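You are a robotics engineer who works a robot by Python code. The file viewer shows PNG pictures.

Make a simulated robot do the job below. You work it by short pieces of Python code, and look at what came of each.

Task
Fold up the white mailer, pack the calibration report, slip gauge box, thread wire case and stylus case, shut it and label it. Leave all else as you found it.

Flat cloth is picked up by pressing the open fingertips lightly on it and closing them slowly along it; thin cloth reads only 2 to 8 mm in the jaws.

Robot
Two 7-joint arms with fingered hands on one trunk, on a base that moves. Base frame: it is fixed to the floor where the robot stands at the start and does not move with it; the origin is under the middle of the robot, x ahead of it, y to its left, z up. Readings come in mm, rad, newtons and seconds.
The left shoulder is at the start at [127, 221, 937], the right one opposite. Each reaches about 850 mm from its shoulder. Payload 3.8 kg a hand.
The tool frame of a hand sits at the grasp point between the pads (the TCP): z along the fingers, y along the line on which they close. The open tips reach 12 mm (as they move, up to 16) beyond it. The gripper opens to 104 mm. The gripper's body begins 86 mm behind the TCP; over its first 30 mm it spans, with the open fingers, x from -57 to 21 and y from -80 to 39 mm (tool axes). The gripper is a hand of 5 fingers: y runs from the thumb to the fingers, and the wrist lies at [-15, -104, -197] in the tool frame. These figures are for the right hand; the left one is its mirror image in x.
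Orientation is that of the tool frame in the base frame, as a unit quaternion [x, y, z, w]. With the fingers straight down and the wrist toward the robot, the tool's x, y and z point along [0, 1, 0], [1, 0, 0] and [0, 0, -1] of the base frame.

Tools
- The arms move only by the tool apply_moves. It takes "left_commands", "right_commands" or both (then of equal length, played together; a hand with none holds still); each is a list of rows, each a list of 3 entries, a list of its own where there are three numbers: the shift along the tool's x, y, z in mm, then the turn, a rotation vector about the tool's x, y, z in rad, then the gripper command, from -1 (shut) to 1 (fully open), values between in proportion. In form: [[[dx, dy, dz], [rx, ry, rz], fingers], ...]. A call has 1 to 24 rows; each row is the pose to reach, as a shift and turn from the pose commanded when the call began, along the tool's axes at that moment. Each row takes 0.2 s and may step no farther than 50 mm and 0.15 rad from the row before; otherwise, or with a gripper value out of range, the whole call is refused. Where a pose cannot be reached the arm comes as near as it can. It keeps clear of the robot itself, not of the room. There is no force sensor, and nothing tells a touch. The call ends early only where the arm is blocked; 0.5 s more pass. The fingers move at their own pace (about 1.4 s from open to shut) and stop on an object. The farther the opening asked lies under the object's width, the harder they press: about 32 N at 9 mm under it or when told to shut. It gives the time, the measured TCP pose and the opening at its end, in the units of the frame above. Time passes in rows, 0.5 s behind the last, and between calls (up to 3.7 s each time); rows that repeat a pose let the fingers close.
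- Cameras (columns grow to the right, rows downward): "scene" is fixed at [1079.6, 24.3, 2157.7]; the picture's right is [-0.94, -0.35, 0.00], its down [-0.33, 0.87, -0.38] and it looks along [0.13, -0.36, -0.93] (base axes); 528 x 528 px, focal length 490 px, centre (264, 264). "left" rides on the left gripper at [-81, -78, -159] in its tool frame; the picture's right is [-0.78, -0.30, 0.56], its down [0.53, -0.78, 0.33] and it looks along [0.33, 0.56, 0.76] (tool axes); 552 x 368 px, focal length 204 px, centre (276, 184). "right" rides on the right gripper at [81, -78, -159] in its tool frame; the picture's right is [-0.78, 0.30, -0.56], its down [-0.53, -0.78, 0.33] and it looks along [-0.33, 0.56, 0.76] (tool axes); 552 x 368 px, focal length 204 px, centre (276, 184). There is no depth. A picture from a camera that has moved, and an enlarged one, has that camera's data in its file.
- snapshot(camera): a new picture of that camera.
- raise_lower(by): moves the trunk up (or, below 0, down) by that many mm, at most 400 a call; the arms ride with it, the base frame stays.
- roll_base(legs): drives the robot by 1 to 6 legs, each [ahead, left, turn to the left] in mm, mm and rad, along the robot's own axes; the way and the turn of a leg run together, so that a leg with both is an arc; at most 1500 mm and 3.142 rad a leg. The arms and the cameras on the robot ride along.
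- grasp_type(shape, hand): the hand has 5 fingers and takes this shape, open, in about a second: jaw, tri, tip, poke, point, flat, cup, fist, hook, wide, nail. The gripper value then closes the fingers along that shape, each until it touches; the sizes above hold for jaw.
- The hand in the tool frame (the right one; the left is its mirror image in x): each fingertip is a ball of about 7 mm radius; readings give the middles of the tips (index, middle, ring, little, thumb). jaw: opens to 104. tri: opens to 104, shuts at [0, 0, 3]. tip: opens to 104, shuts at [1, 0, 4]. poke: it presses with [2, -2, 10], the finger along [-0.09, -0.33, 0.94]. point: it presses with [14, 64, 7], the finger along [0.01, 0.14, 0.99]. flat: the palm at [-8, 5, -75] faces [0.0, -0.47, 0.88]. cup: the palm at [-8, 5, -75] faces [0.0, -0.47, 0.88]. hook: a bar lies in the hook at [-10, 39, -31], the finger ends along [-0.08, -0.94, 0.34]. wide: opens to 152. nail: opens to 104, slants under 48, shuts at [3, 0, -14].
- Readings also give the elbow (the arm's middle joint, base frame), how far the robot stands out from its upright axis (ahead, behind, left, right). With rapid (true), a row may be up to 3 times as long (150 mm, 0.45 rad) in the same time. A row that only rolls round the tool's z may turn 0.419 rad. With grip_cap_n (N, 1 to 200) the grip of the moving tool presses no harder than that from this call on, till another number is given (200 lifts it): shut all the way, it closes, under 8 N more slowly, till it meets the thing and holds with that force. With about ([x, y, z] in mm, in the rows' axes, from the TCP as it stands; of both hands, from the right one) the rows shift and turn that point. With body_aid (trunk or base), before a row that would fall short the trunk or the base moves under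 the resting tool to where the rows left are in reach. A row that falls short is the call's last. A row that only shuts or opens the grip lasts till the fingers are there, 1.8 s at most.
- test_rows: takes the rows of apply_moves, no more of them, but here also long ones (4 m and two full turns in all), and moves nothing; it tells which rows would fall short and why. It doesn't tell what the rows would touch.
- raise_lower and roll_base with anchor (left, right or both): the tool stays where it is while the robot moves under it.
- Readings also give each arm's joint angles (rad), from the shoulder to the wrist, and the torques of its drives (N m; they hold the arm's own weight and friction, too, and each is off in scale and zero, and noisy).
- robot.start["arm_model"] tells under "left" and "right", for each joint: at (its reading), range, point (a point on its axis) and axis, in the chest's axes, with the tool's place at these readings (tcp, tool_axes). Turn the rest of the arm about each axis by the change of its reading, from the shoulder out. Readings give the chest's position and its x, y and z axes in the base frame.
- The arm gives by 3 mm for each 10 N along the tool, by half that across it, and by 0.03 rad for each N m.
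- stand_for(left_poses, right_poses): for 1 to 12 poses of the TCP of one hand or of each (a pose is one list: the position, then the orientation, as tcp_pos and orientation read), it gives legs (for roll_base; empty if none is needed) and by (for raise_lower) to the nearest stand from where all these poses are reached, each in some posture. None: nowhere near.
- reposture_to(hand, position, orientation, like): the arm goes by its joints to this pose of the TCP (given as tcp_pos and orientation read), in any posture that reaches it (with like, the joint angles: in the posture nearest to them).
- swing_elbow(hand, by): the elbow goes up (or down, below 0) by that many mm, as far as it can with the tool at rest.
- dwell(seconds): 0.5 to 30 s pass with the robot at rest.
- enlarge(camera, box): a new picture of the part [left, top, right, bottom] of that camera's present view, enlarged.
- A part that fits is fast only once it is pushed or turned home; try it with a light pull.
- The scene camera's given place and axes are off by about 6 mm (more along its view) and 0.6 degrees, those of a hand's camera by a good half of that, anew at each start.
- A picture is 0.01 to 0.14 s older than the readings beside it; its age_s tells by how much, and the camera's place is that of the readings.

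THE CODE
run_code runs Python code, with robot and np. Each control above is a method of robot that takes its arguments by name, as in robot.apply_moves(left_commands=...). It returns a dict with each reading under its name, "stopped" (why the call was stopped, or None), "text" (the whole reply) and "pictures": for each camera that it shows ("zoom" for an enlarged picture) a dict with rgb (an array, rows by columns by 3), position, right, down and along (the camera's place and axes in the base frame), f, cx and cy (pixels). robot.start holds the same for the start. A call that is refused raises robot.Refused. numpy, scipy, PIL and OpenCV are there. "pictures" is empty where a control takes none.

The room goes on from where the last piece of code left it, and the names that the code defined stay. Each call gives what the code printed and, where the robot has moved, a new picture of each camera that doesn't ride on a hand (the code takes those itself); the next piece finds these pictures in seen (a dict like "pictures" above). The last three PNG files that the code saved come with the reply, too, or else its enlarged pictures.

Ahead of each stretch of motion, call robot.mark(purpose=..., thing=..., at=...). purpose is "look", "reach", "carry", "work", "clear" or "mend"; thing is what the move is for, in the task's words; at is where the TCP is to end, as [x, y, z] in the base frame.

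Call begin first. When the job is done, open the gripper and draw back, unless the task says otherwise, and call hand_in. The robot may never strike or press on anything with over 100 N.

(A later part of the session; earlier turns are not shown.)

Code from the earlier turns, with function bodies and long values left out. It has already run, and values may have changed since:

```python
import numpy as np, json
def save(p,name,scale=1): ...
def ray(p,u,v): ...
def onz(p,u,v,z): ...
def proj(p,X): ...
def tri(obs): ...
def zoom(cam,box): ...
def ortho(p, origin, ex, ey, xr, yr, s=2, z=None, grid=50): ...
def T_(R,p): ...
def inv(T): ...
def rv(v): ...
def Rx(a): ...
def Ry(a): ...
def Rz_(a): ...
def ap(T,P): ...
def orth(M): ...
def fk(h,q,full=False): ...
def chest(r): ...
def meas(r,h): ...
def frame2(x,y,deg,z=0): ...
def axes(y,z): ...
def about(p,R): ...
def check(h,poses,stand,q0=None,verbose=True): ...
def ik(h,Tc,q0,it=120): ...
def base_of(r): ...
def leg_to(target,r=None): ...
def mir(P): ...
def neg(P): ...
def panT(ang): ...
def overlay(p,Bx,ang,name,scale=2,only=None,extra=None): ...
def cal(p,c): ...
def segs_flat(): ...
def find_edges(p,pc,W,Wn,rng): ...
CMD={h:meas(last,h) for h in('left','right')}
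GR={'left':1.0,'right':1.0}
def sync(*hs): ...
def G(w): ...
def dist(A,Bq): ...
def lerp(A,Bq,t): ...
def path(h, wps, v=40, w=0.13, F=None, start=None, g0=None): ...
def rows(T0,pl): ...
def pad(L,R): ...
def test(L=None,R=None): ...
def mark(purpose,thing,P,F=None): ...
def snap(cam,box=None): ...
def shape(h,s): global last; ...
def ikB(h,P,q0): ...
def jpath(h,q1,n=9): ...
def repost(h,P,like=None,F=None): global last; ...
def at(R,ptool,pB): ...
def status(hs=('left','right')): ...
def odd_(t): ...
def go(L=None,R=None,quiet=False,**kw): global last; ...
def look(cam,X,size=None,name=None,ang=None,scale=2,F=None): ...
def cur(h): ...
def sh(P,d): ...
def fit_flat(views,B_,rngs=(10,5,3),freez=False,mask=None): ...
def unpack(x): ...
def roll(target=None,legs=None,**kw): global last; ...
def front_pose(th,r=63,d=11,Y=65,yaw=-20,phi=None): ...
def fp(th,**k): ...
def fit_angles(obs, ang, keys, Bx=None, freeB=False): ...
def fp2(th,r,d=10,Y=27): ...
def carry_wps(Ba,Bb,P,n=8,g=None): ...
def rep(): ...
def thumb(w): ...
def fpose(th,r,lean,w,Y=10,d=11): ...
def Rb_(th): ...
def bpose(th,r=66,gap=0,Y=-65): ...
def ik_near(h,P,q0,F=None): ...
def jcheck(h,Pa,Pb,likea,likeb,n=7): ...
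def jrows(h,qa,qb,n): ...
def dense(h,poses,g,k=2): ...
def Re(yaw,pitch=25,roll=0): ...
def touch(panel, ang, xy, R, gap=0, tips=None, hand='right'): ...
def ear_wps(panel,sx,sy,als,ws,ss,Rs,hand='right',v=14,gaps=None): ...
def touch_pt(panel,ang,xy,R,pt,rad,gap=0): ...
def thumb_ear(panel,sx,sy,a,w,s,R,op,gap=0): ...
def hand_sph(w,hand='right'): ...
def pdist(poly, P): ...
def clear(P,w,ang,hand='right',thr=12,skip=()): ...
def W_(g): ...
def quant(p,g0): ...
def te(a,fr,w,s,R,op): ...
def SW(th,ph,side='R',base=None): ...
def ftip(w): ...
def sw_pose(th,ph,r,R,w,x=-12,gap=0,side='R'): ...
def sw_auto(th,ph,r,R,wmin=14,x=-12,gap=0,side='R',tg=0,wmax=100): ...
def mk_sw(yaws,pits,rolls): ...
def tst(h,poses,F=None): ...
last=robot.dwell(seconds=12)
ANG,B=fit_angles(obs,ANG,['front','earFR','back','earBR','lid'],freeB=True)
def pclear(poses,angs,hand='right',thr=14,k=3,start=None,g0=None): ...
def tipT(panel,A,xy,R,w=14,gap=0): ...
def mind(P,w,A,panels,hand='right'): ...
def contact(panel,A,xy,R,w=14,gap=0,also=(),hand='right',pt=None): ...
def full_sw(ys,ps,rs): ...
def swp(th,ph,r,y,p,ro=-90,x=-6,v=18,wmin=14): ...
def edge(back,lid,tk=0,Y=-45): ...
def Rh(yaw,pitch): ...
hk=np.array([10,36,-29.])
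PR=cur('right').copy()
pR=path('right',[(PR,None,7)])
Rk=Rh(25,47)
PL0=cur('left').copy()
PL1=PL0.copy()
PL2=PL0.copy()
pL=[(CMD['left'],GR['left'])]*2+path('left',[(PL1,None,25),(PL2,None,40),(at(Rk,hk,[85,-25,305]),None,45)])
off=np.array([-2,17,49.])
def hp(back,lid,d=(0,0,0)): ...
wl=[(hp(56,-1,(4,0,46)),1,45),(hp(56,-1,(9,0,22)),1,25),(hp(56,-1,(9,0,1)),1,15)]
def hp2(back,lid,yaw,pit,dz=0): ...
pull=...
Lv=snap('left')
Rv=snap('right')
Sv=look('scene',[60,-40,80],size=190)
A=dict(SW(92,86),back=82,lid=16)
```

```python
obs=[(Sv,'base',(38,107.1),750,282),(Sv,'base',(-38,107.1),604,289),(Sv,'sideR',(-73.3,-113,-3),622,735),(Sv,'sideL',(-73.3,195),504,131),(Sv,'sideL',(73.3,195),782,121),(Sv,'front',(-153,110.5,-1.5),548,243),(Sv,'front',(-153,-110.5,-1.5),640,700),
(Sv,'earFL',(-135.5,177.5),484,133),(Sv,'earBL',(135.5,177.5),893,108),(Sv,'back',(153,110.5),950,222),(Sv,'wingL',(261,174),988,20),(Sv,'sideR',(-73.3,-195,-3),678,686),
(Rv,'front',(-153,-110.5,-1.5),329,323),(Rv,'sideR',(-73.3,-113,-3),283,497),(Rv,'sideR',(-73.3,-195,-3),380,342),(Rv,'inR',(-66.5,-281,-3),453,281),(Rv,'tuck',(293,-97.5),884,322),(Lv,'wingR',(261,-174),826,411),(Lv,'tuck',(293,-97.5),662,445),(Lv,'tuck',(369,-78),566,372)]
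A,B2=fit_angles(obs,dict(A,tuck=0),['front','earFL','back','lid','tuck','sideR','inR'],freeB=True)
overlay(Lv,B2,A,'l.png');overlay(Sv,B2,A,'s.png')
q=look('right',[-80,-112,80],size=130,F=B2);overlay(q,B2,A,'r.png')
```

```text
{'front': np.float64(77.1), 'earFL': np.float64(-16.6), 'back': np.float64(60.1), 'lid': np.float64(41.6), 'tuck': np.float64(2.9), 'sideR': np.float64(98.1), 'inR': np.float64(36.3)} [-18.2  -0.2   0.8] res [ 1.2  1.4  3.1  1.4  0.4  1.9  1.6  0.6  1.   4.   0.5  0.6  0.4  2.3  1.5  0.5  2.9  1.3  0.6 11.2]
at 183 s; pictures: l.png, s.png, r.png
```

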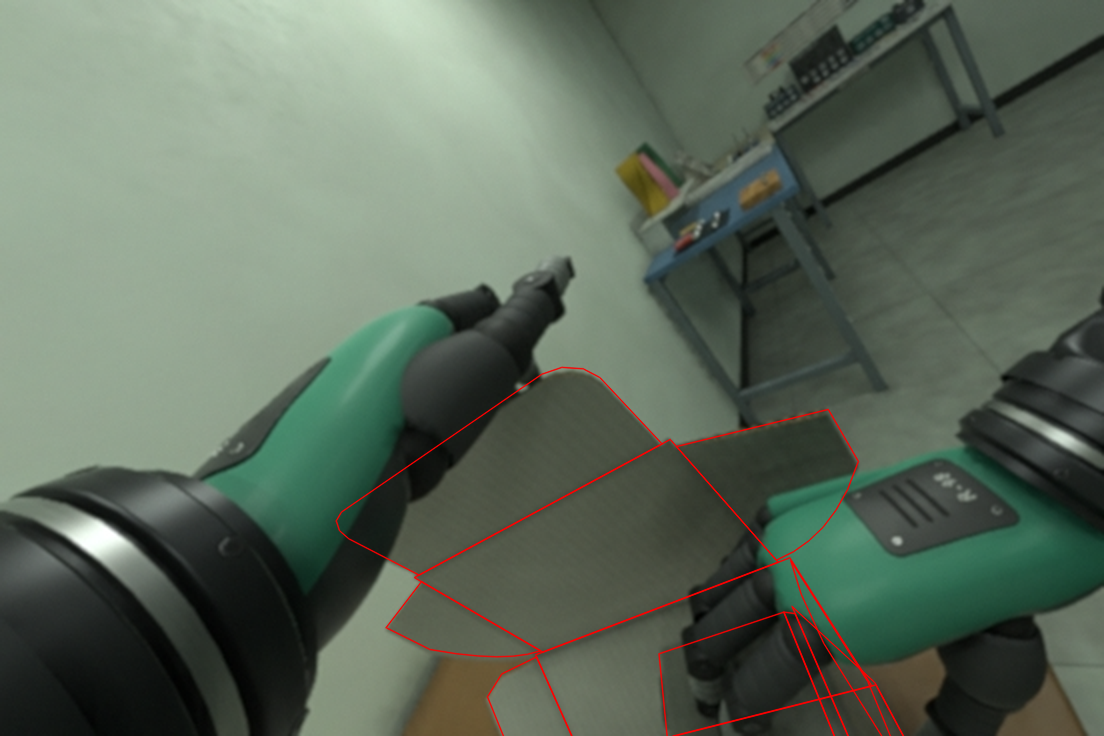

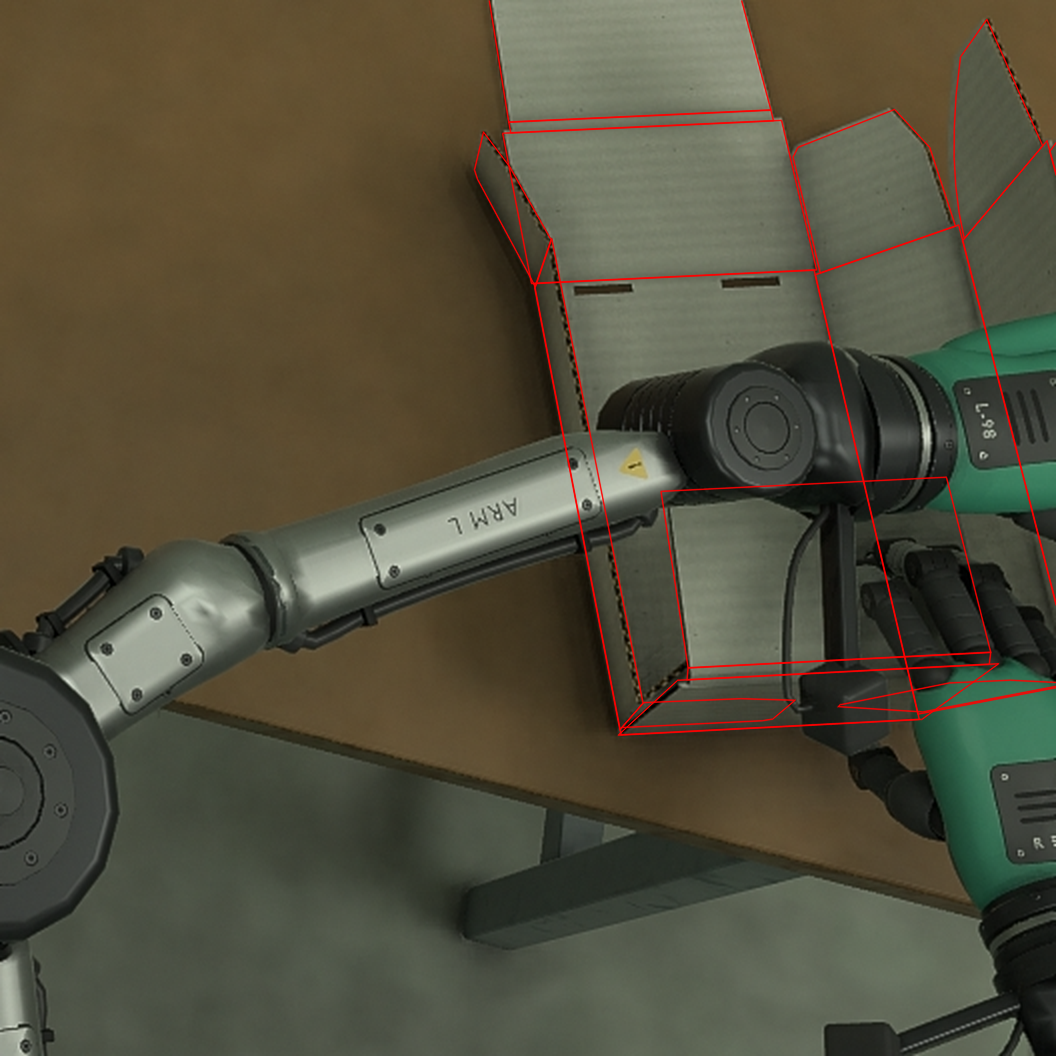

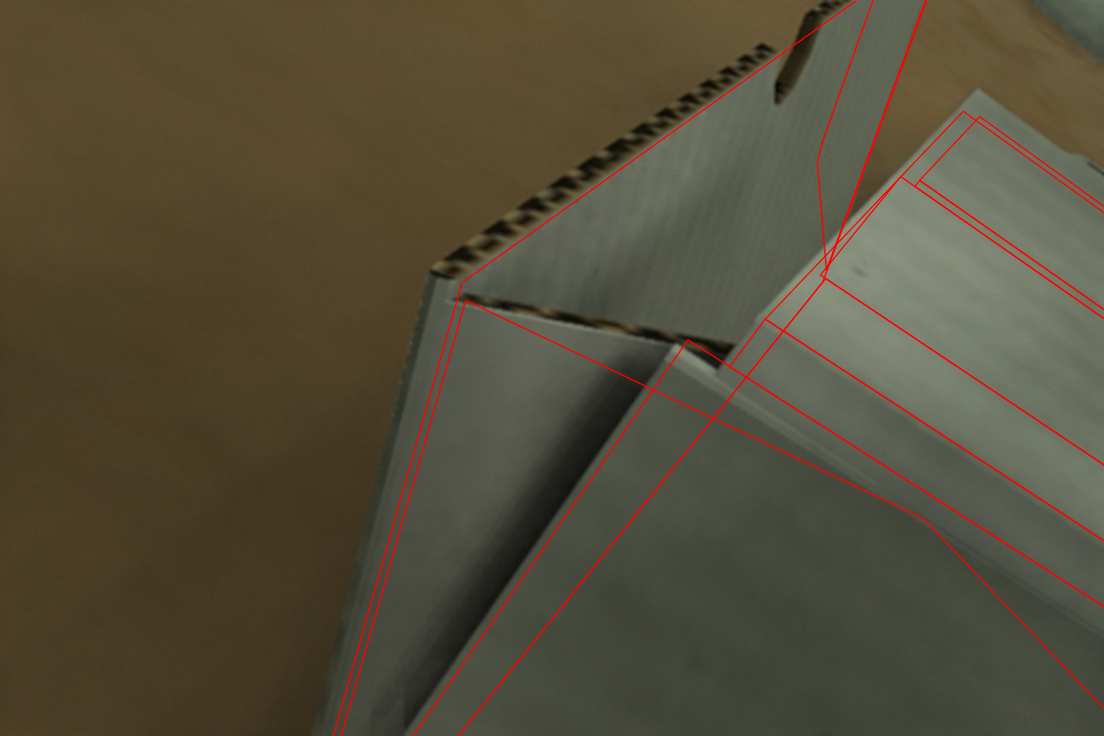

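```python
B=B2;ANG=dict(A);ANG['earFR']=115;ANG['earBR']=106
q=look('right',[85,-108,75],size=92,name='r.png',ang=ANG)
q=look('left',[85,-100,80],size=92,name='l.png',ang=ANG)
q=look('scene',[70,-95,80],size=60,name='s.png',ang=ANG)
```

```text
at 183 s; pictures: r.png, l.png, s.png
```

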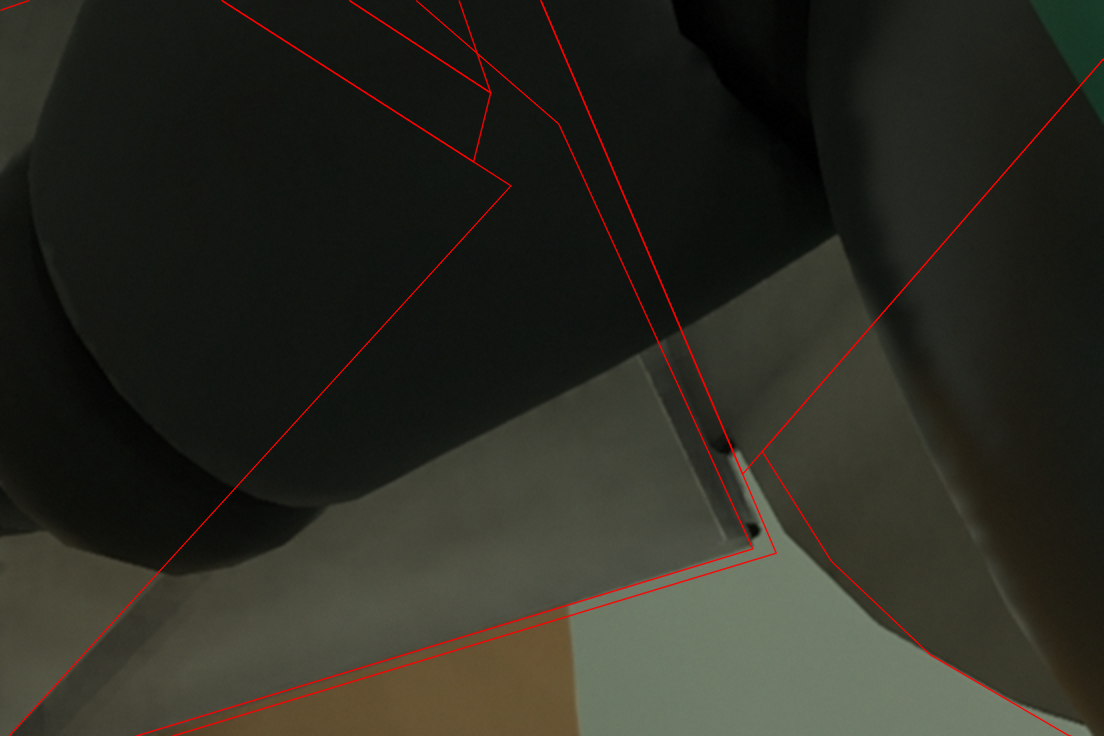

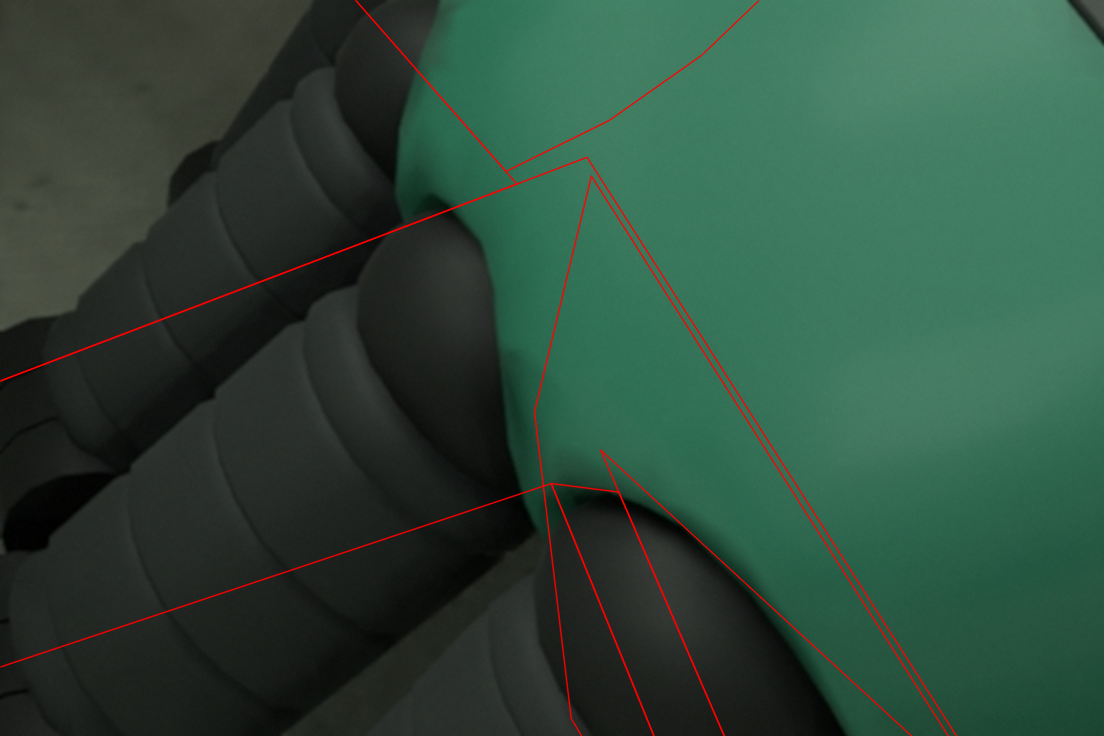

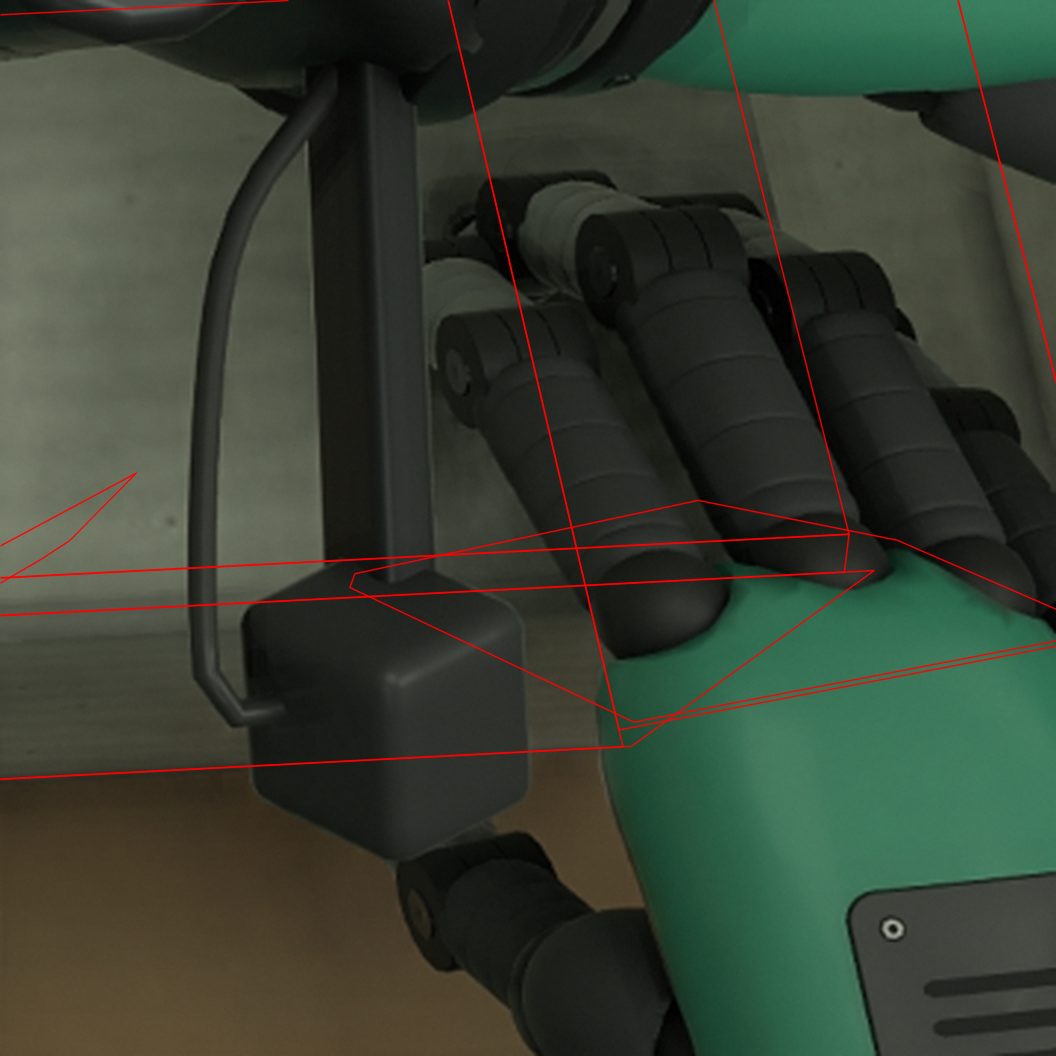

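```python
for al in(106,125):
    q=Rv;u=proj(q,ap(B@panT(dict(ANG,earBR=al))['earBR'],[[151,-110.5,0],[149,-135,0]]));d=u[1]-u[0];print(al,d[0]/d[1])
PR=cur('right');print(PR[:3,3],ap(PR,ftip(68)),ap(PR,thumb(68)))
Rn=Re(-7,46,-90);fp=ap(PR,ftip(68))+[-5,-17,4]
for w in(50,54,58,62):
    P=at(Rn,ftip(w),fp);print(w,P[:3,3],ap(P,thumb(w)),clear(P,w,dict(ANG,sideR=88,back=78,lid=27),thr=15))
```

```text
106 0.4764510482374292
125 0.4717788150699385
[ 11.4 -93.5  77.6] [ 11.4 -57.9  98.2] [  13.3 -126.1   51. ]
50 [  1.3 -99.9  82.5] [  -1.3 -121.4   57.4] ['wingR:palm 13', 'sideR:th0 -6', 'spR:th0 12', 'inR:idx0 -7']
54 [   1.2 -101.3   81.1] [  -1.7 -124.2   54.7] ['wingR:palm 14', 'sideR:th0 -3', 'inR:idx0 -7']
58 [   1.  -102.7   79.7] [  -2.  -127.1   51.9] ['wingR:palm 14', 'sideR:th0 0', 'inR:idx0 -7']
62 [   0.8 -104.2   78.4] [  -2.4 -129.9   49.1] ['wingR:palm 15', 'sideR:th0 3', 'inR:idx0 -7']
at 183 s; pictures: none, as the robot has not moved
```

```python
P=at(Rn,ftip(58),fp)
PL=cur('left').copy();PL[:3,3]+=[-6,0,-5]
pR=quant(path('right',[(P,G(58),4)],w=0.06),GR['right']);pL=path('left',[(PL,1,2.5)])
print(tst('right',[(P,G(58))]))
mark('work','white mailer: ease the near side wall upright',P)
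go(pL,pR)
Lv=snap('left');Rv=snap('right');Sv=look('scene',[60,-40,80],size=190)
A=dict(ANG)
overlay(Lv,B,A,'l.png');overlay(Rv,B,A,'r.png');overlay(Sv,B,A,'s.png')
```

```text
every row is in reach
left tcpB [ 50.  -61.  247.9] lag [ 0.3  0.1 -0. ] rot [ 5.6 -4.7  3.7] w 40.1 q [1.84, 0.5, -1.83, 1.53, -0.06, 0.27, 1.73] elb [-459.  -171.1  380.1]
   tipsB [[64.5, -68.2, 281.7], [71.6, -50.1, 279.6], [63.8, -33.3, 280.6], [45.3, -15.2, 284.3], [61.5, -110.6, 310.6]] 
   tipsT [[-7.4, 32.8, -16.5], [10.5, 37.2, -10.0], [-49.6, 48.5, -41.4]] tau [14.62, -0.28, 7.56, -2.69, 0.29, -0.3, 0.1]
right tcpB [   2.8 -103.1   79.2] lag [ 1.8 -0.3 -0.5] rot [ 1.8 -3.8 -6.9] w 54.7 q [-0.07, 0.31, -0.42, 2.22, -0.48, -0.65, 0.66] elb [  69.2 -621.5   62.6]
   tipsB [[-0.0, -74.9, 100.8], [17.0, -76.5, 101.4], [33.3, -83.4, 101.6], [47.3, -91.7, 112.2], [-1.0, -124.1, 54.8]] 
   tipsT [[6.3, 34.8, 3.7], [-10.8, 35.7, 3.7], [1.1, -32.3, 2.6]] tau [4.53, -0.01, 1.08, 5.98, -0.2, 0.62, 0.01]
at 185 s; pictures: scene, l.png, r.png, s.png
```

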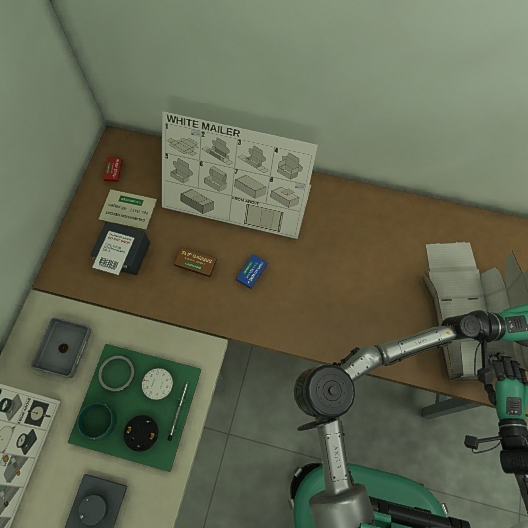

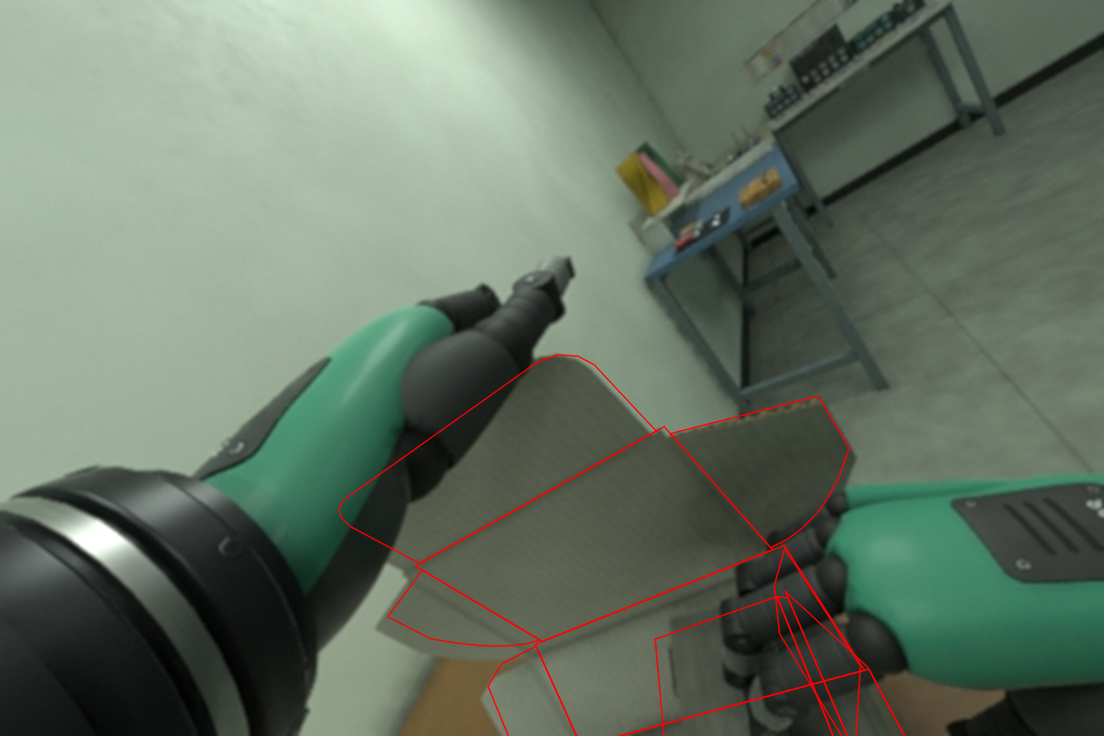

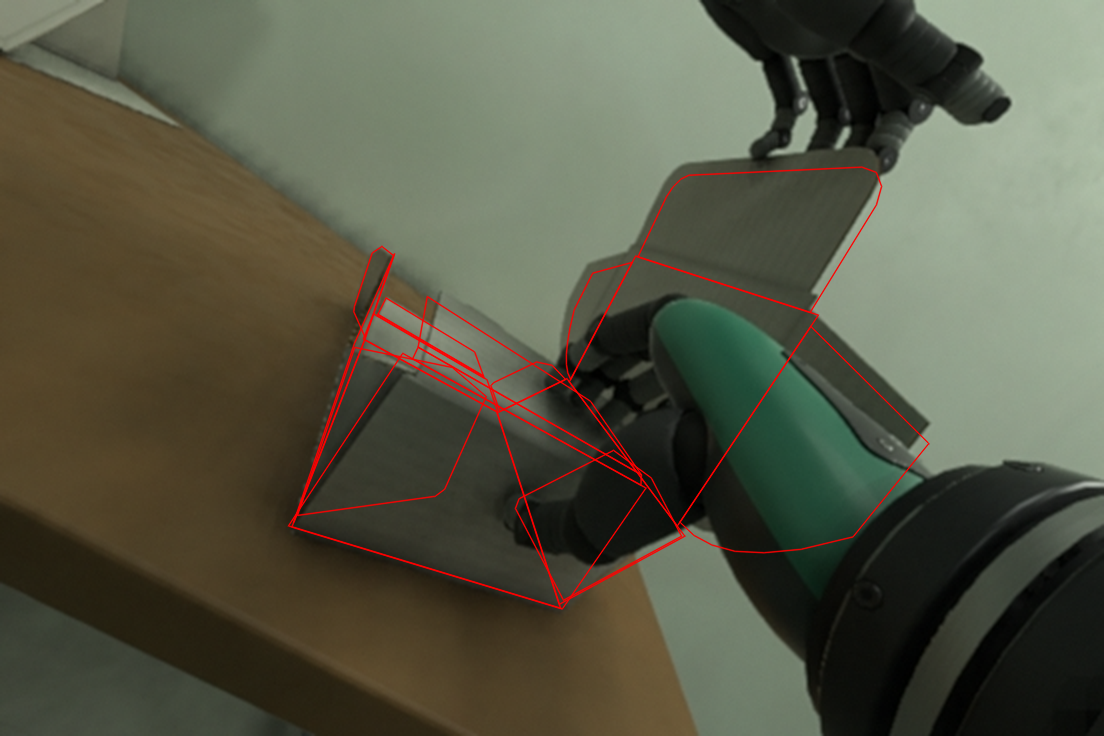

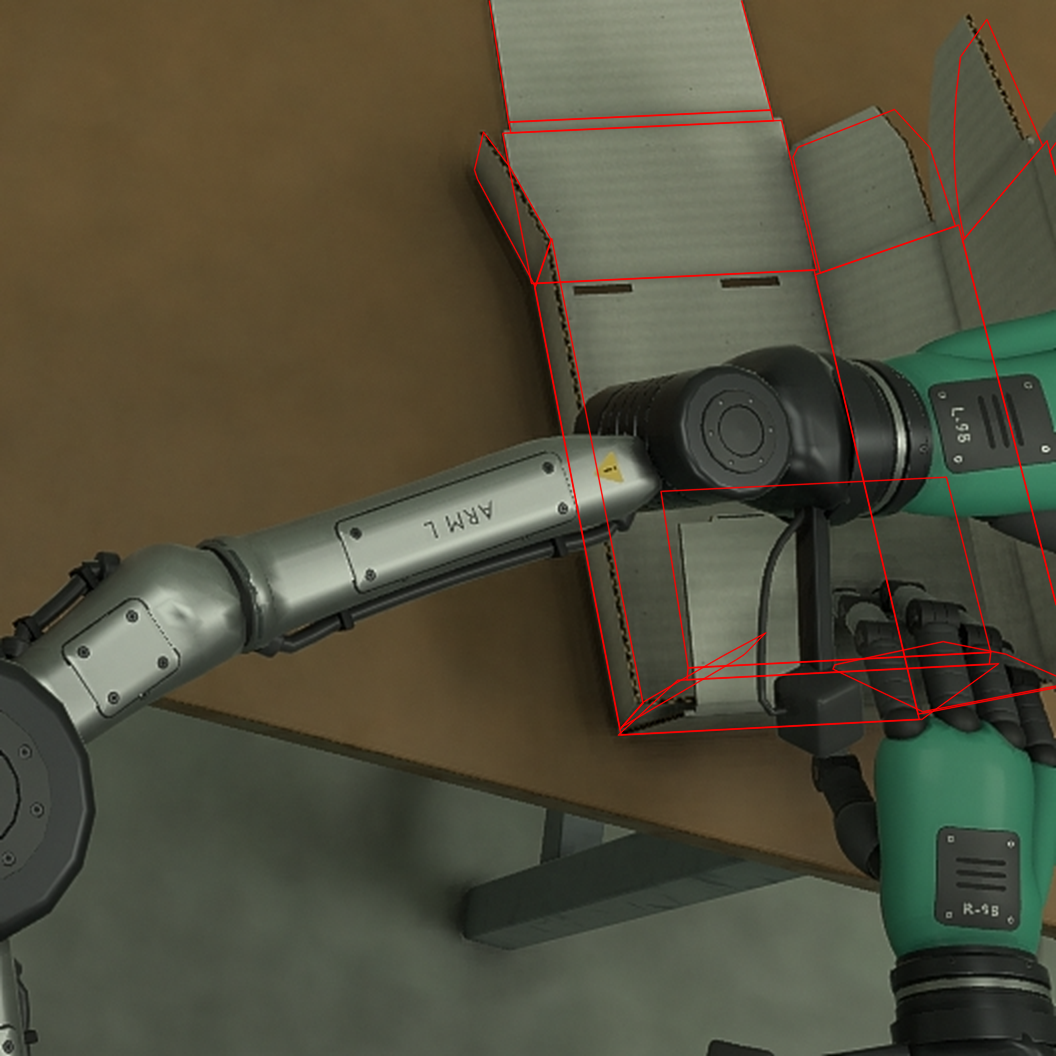

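```python
obs=[(Sv,'earBL',(135.5,177.5),877,107),(Sv,'back',(153,110.5),932,222),(Sv,'wingL',(261,174),968,16),(Sv,'sideR',(-73.3,-195,-3),684,716),(Sv,'inR',(-66.5,-281,-3),679,524),
(Rv,'sideR',(-73.3,-195,-3),403,375),(Rv,'inR',(-66.5,-281,-3),443,291),(Rv,'tuck',(293,-97.5),810,293),(Lv,'wingR',(261,-174),821,399),(Lv,'wingL',(261,174),377,628),(Rv,'wingR',(261,-174),929,424)]
ANG,_=fit_angles(obs,ANG,['back','lid','sideR','inR'])
ANG['earFR']=92;ANG['earBR']=90
print(ANG['sideR']+ANG['spR']+ANG['inR'])
e0=edge(ANG['back'],ANG['lid'],2,Y=-38);print(e0,ap(inv(cur('left')),e0))
for b,l in((75,33),(80,33),(83,33)): print(edge(b,l,2), clear(inv(B)@meas(last,'right'),56,dict(ANG,back=b,lid=l),thr=15))
```

```text
{'back': np.float64(69.9), 'lid': np.float64(31.2), 'sideR': np.float64(87.4), 'inR': np.float64(42.3)} [] res [1.  2.9 0.5 2.3 1.1 1.7 2.7 1.3 1.1 2.3 2.3]
172.77738926063643
[ 57.2 -38.  290.6] [ 22.9  33.6 -27.6]
[ 25.1 -45.  286.1] ['wingR:palm 13', 'earBR:th0 11', 'earFR:th0 12', 'sideR:th0 -1', 'inR:idx0 -4']
[  0.6 -45.  280.9] ['lid:lit2 7', 'wingR:palm -1', 'earBR:th0 9', 'earFR:th0 12', 'sideR:th0 -1', 'inR:idx0 -4']
[-13.9 -45.  276.8] ['lid:lit1 0', 'wingR:palm -9', 'earBR:th0 8', 'earFR:th0 12', 'sideR:th0 -1', 'inR:idx0 -4']
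at 185 s; pictures: none, as the robot has not moved
```

```python
PL=cur('left').copy();PL[:3,3]+=[-45,0,-5]
PR=cur('right').copy();PR[:3,3]+=[-8,0,-4]
mark('work','white mailer: hold the back wall upright',PL)
go(path('left',[(PL,1,10)]),path('right',[(PR,None,2)]))
Lv=snap('left');Rv=snap('right');Sv=look('scene',[60,-40,80],size=190)
A=dict(ANG,back=78,lid=33,inR=48)
overlay(Lv,B,A,'l.png');overlay(Rv,B,A,'r.png');overlay(Sv,B,A,'s.png')
```

```text
left tcpB [  4.4 -59.7 242.5] lag [-0.2  1.5 -0.4] rot [ 6.2 -5.7  5. ] w 40.1 q [1.84, 0.64, -1.84, 1.64, -0.07, 0.29, 1.7] elb [-502.  -179.7  377.7]
   tipsB [[19.0, -66.9, 276.3], [26.0, -48.8, 274.3], [18.2, -32.0, 275.2], [-0.7, -12.9, 280.4], [15.9, -109.4, 305.1]] 
   tipsT [[-7.4, 32.8, -16.5], [10.5, 37.2, -10.0], [-49.6, 48.5, -41.4]] tau [14.24, -0.56, 8.24, -3.25, 0.32, -0.45, 0.07]
right tcpB [  -6.8 -103.4   75.9] lag [ 0.3 -0.6  0.2] rot [ 7.2 -1.1 -0.9] w 59.1 q [-0.08, 0.29, -0.44, 2.21, -0.51, -0.64, 0.66] elb [  63.7 -623.4   57.7]
   tipsB [[-9.2, -74.5, 98.9], [7.8, -76.3, 99.4], [24.1, -80.8, 99.9], [37.4, -90.6, 111.3], [-10.6, -127.4, 48.1]] 
   tipsT [[6.0, 36.4, 3.4], [-11.1, 36.9, 3.3], [0.9, -36.8, 2.8]] tau [4.0, -0.61, 0.91, 6.02, -0.08, 0.63, 0.0]
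at 186 s; pictures: scene, l.png, r.png, s.png
```

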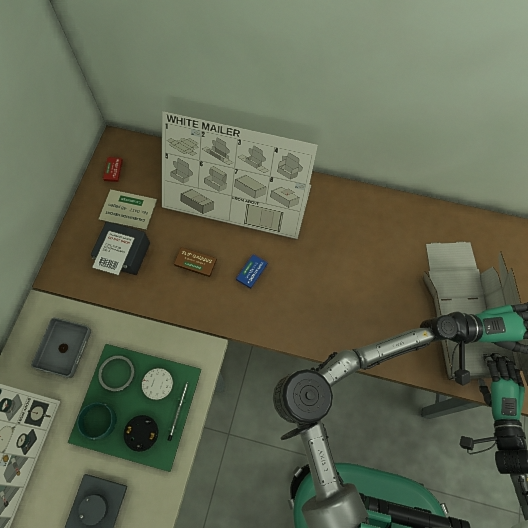

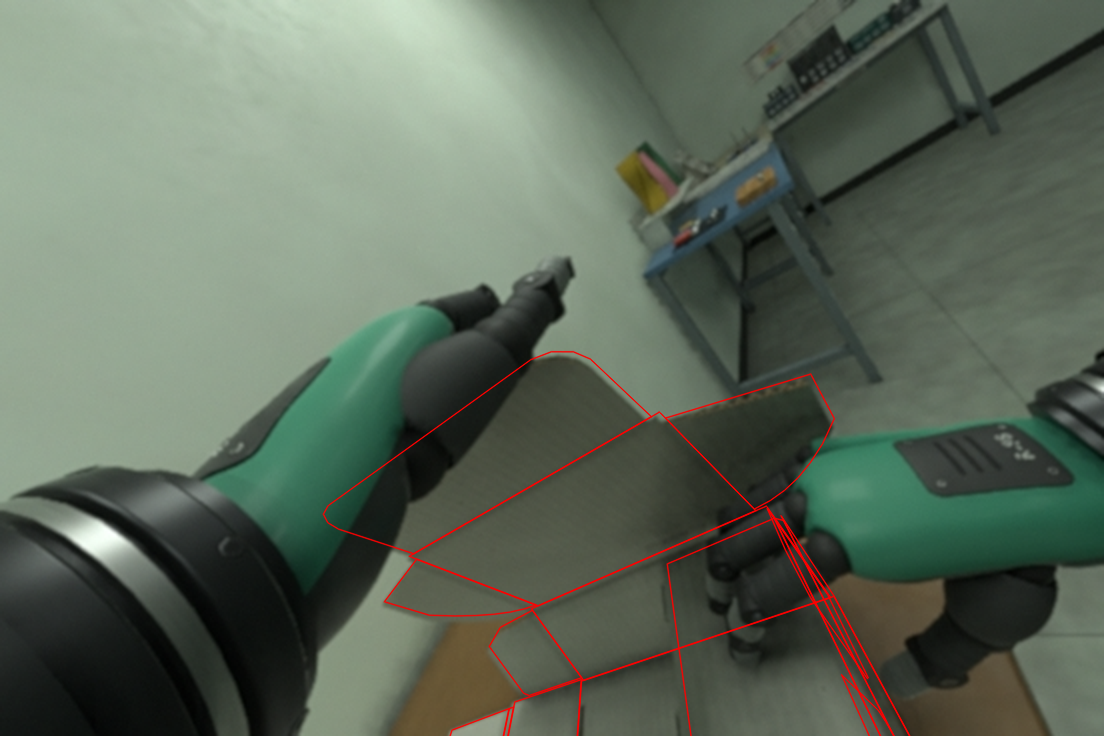

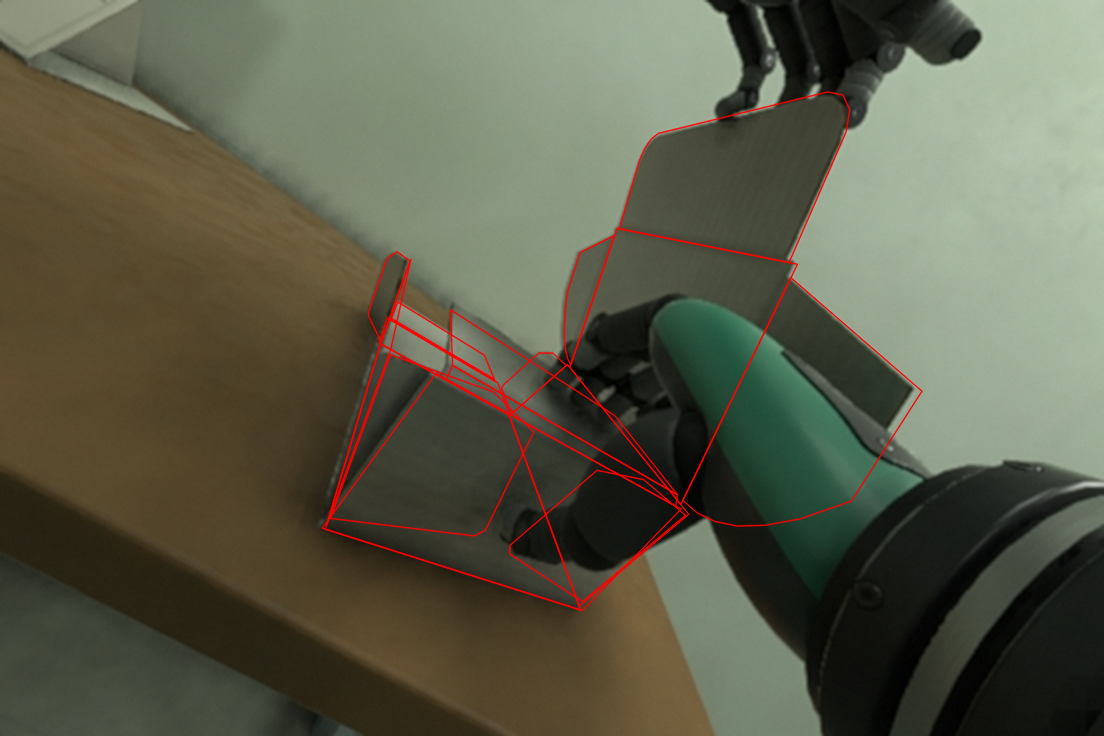

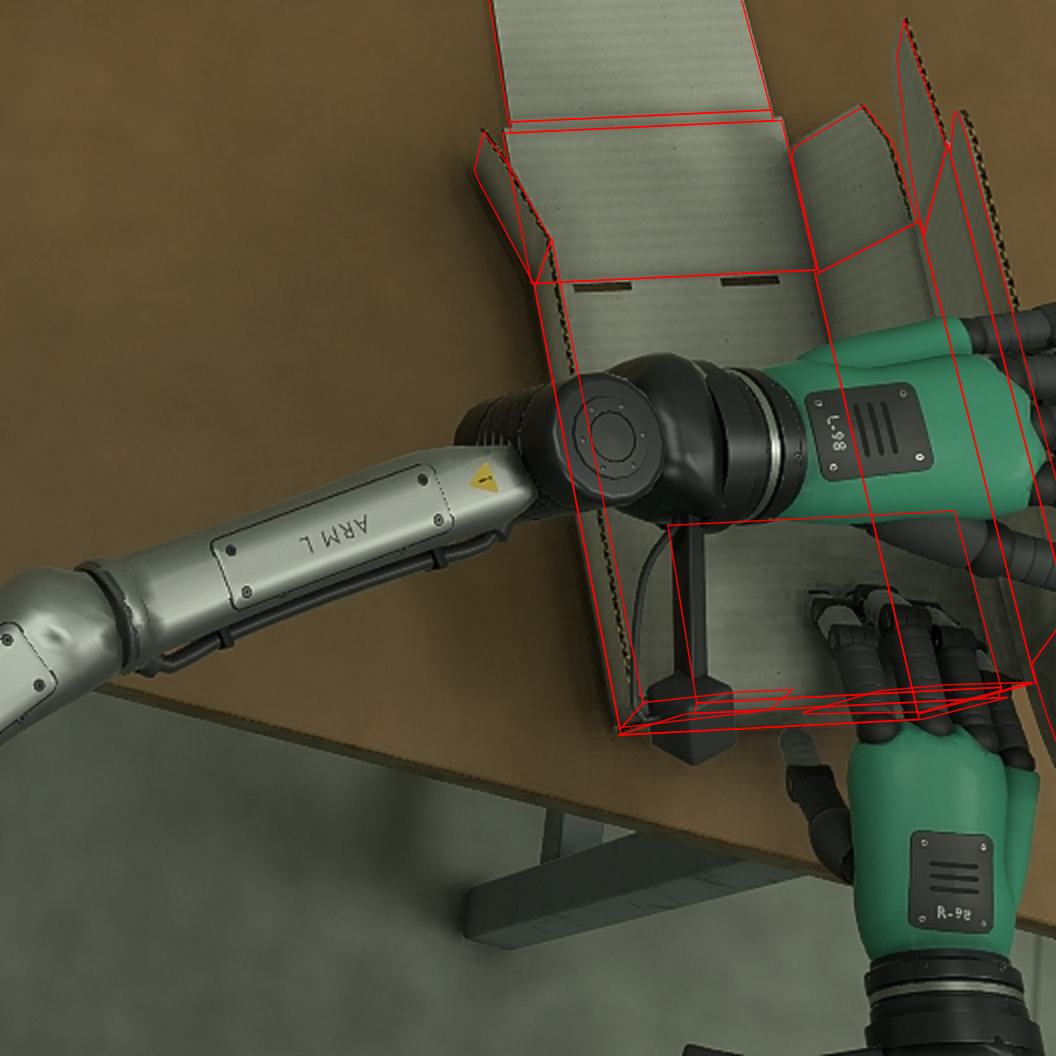

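```python
ANG=dict(A);ANG.update(front=76,earFR=90,earBR=90,tuck=2)
rest=[swp(89,105,41,-7,56,x=-10,v=10),swp(89,125,44,-6,65,x=-14,v=10),swp(90,150,47,-4,75,x=-17,v=10),swp(90,168,48,-2,81,x=-18,v=8,wmin=9)]
pclear([(p[0],p[1]) for p in rest],[SW(p[3],p[4]) for p in rest],k=1)
print([round(W_(p[1])) for p in rest])
pR=quant(path('right',rest,w=0.08),GR['right'])
print(len(pR),robot.test_rows(right_commands=rows(CMD['right'],pR))['text'].split('\n')[0])
```

```text
0 1.0 [-16. -98.  73.] ['earFR:th0 4', 'sideR:th0 -0', 'inR:mid0 0']
1 1.0 [-19. -97.  62.] ['earFR:th0 4', 'sideR:th0 -0', 'inR:mid0 0']
2 1.0 [-21. -99.  48.] ['earFR:th0 3', 'sideR:th0 -0', 'inR:mid0 0']
3 1.0 [ -21. -105.   41.] ['earBR:lit0 12', 'earFR:th0 2', 'sideR:th0 -1', 'spR:lit1 13', 'inR:ring0 -0']
[56, 51, 38, 24]
8 every row is in reach
at 186 s; pictures: scene
```

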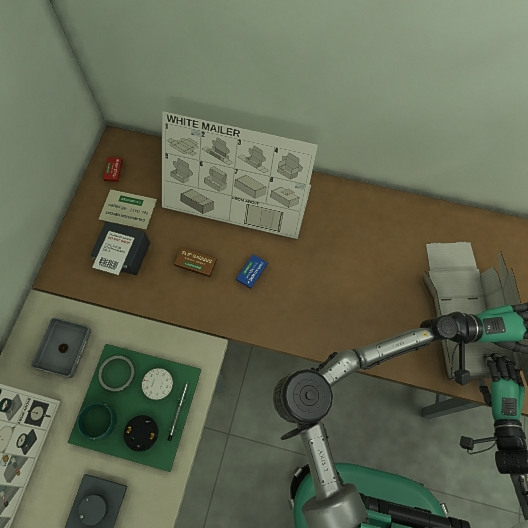

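```python
mark('work','white mailer: roll the near inner wall in',rest[-1][0])
go(None,pR)
Lv=snap('left');Rv=snap('right');Sv=look('scene',[60,-40,80],size=190)
A=SW(90,168)
overlay(Lv,B,A,'l.png');overlay(Rv,B,A,'r.png');overlay(Sv,B,A,'s.png')
```

```text
right tcpB [ -19.6 -101.3   64.4] lag [ 1.   3.9 23.1] rot [73.8 -9.9 -6.7] w 52.5 q [0.31, 0.26, -0.47, 2.13, 0.07, -1.36, 0.35] elb [  83.5 -516.9   67.9]
   tipsB [[-22.6, -63.2, 69.8], [-5.7, -61.0, 72.1], [9.4, -67.0, 72.9], [24.4, -74.4, 83.9], [-21.1, -125.3, 56.7]] 
   tipsT [[4.5, 38.2, 3.4], [-12.3, 41.5, 2.0], [0.5, -25.2, 2.0]] tau [-10.55, 4.06, -6.01, -9.4, 3.05, -5.94, -0.12]
at 191 s; pictures: scene, l.png, r.png, s.png
```

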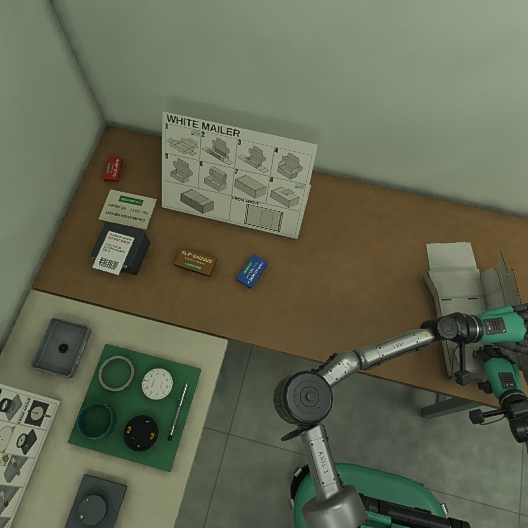

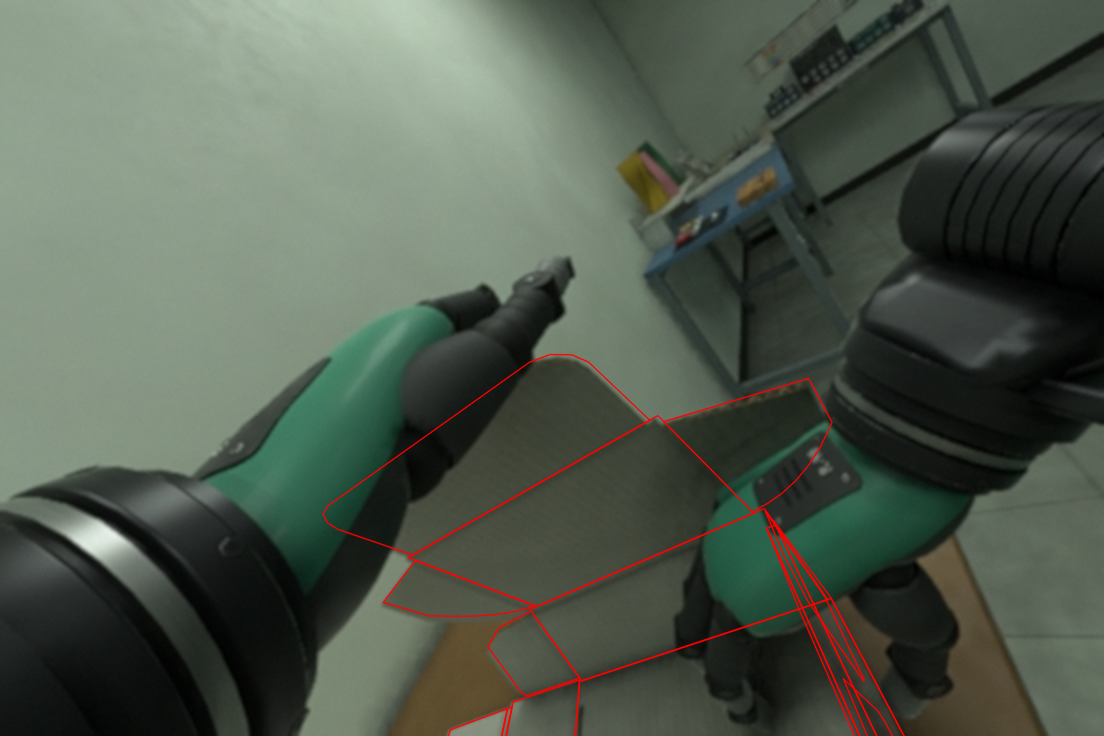

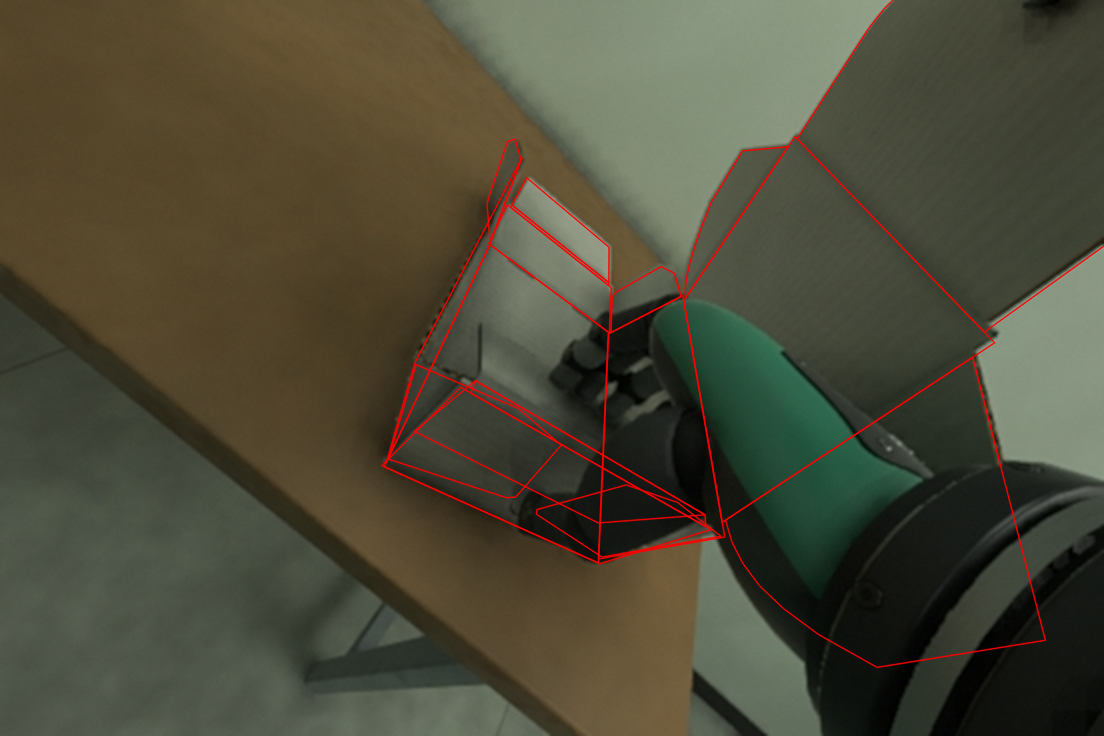

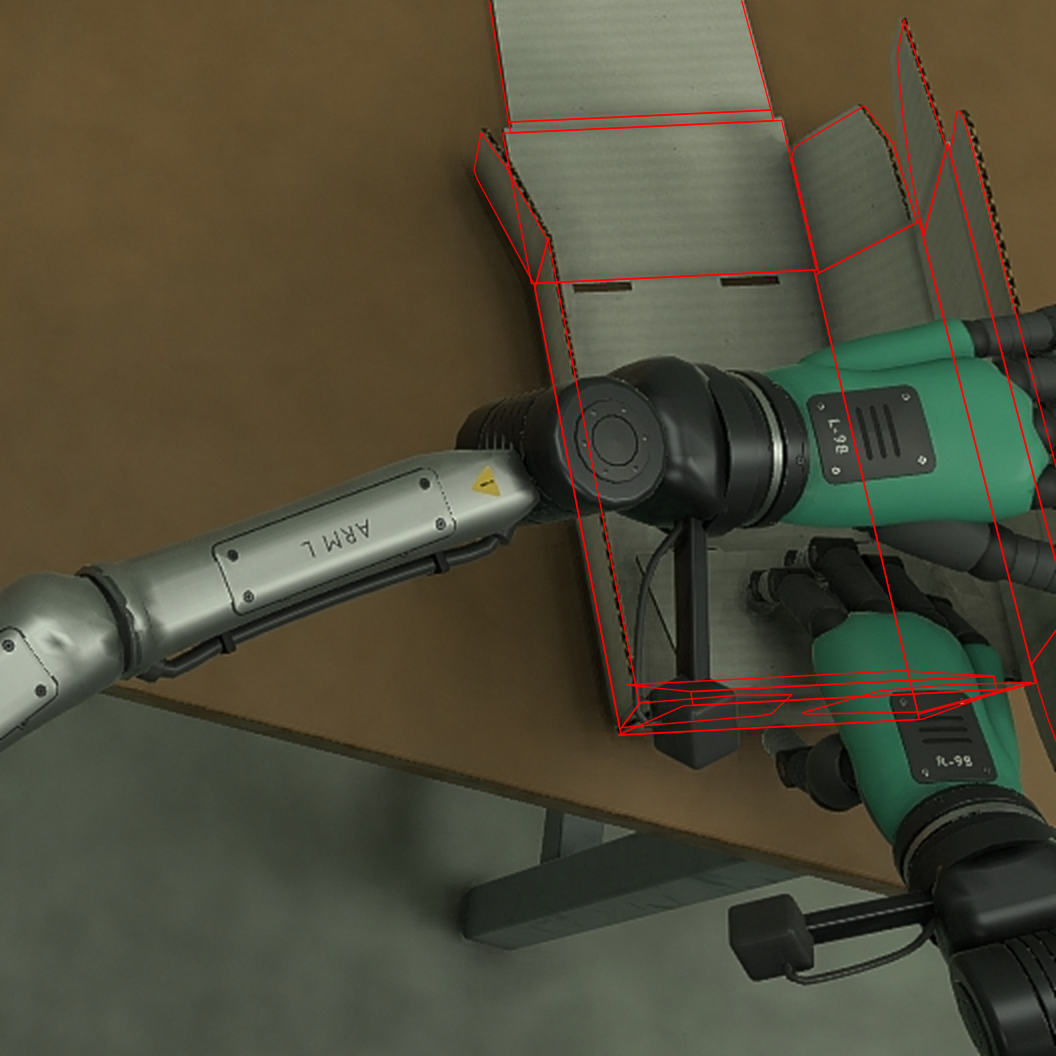

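```python
A=SW(90,120)
q=look('right',[-66,-100,75],size=92,name='r.png',ang=A)
q2=look('scene',[-60,-80,60],size=50,name='s.png',ang=A)
q3=look('left',[50,-70,60],size=120,name='l.png',ang=A)
M=inv(B)@meas(last,'right');print(M)
PR=T_(cur('right')[:3,:3],M[:3,3]+[-1,-1,-1])
mark('mend','white mailer: ease off the near inner wall',PR)
go(None,path('right',[(PR,G(50),10)]))
```

```text
[[  -1.     0.     0.   -19.6]
 [   0.     1.     0.2 -101.3]
 [  -0.     0.2   -1.    64.4]
 [   0.     0.     0.     1. ]]
right tcpB [ -20.7 -100.4   69.3] lag [-0.1  1.9  5.9] rot [17.6 -3.1 -7.4] w 52.3 q [0.36, 0.24, -0.46, 2.11, 0.1, -1.44, 0.34] elb [  85.2 -501.3   73.1]
   tipsB [[-23.9, -64.8, 71.2], [-7.0, -61.7, 71.5], [9.6, -68.6, 75.3], [23.7, -71.0, 87.5], [-21.7, -129.9, 61.7]] 
   tipsT [[4.7, 35.2, 4.3], [-12.1, 39.0, 4.7], [-0.3, -30.4, 2.4]] tau [3.21, -1.01, -1.09, 2.0, 1.57, -1.4, -0.07]
at 199 s; pictures: scene, r.png, s.png, l.png
```

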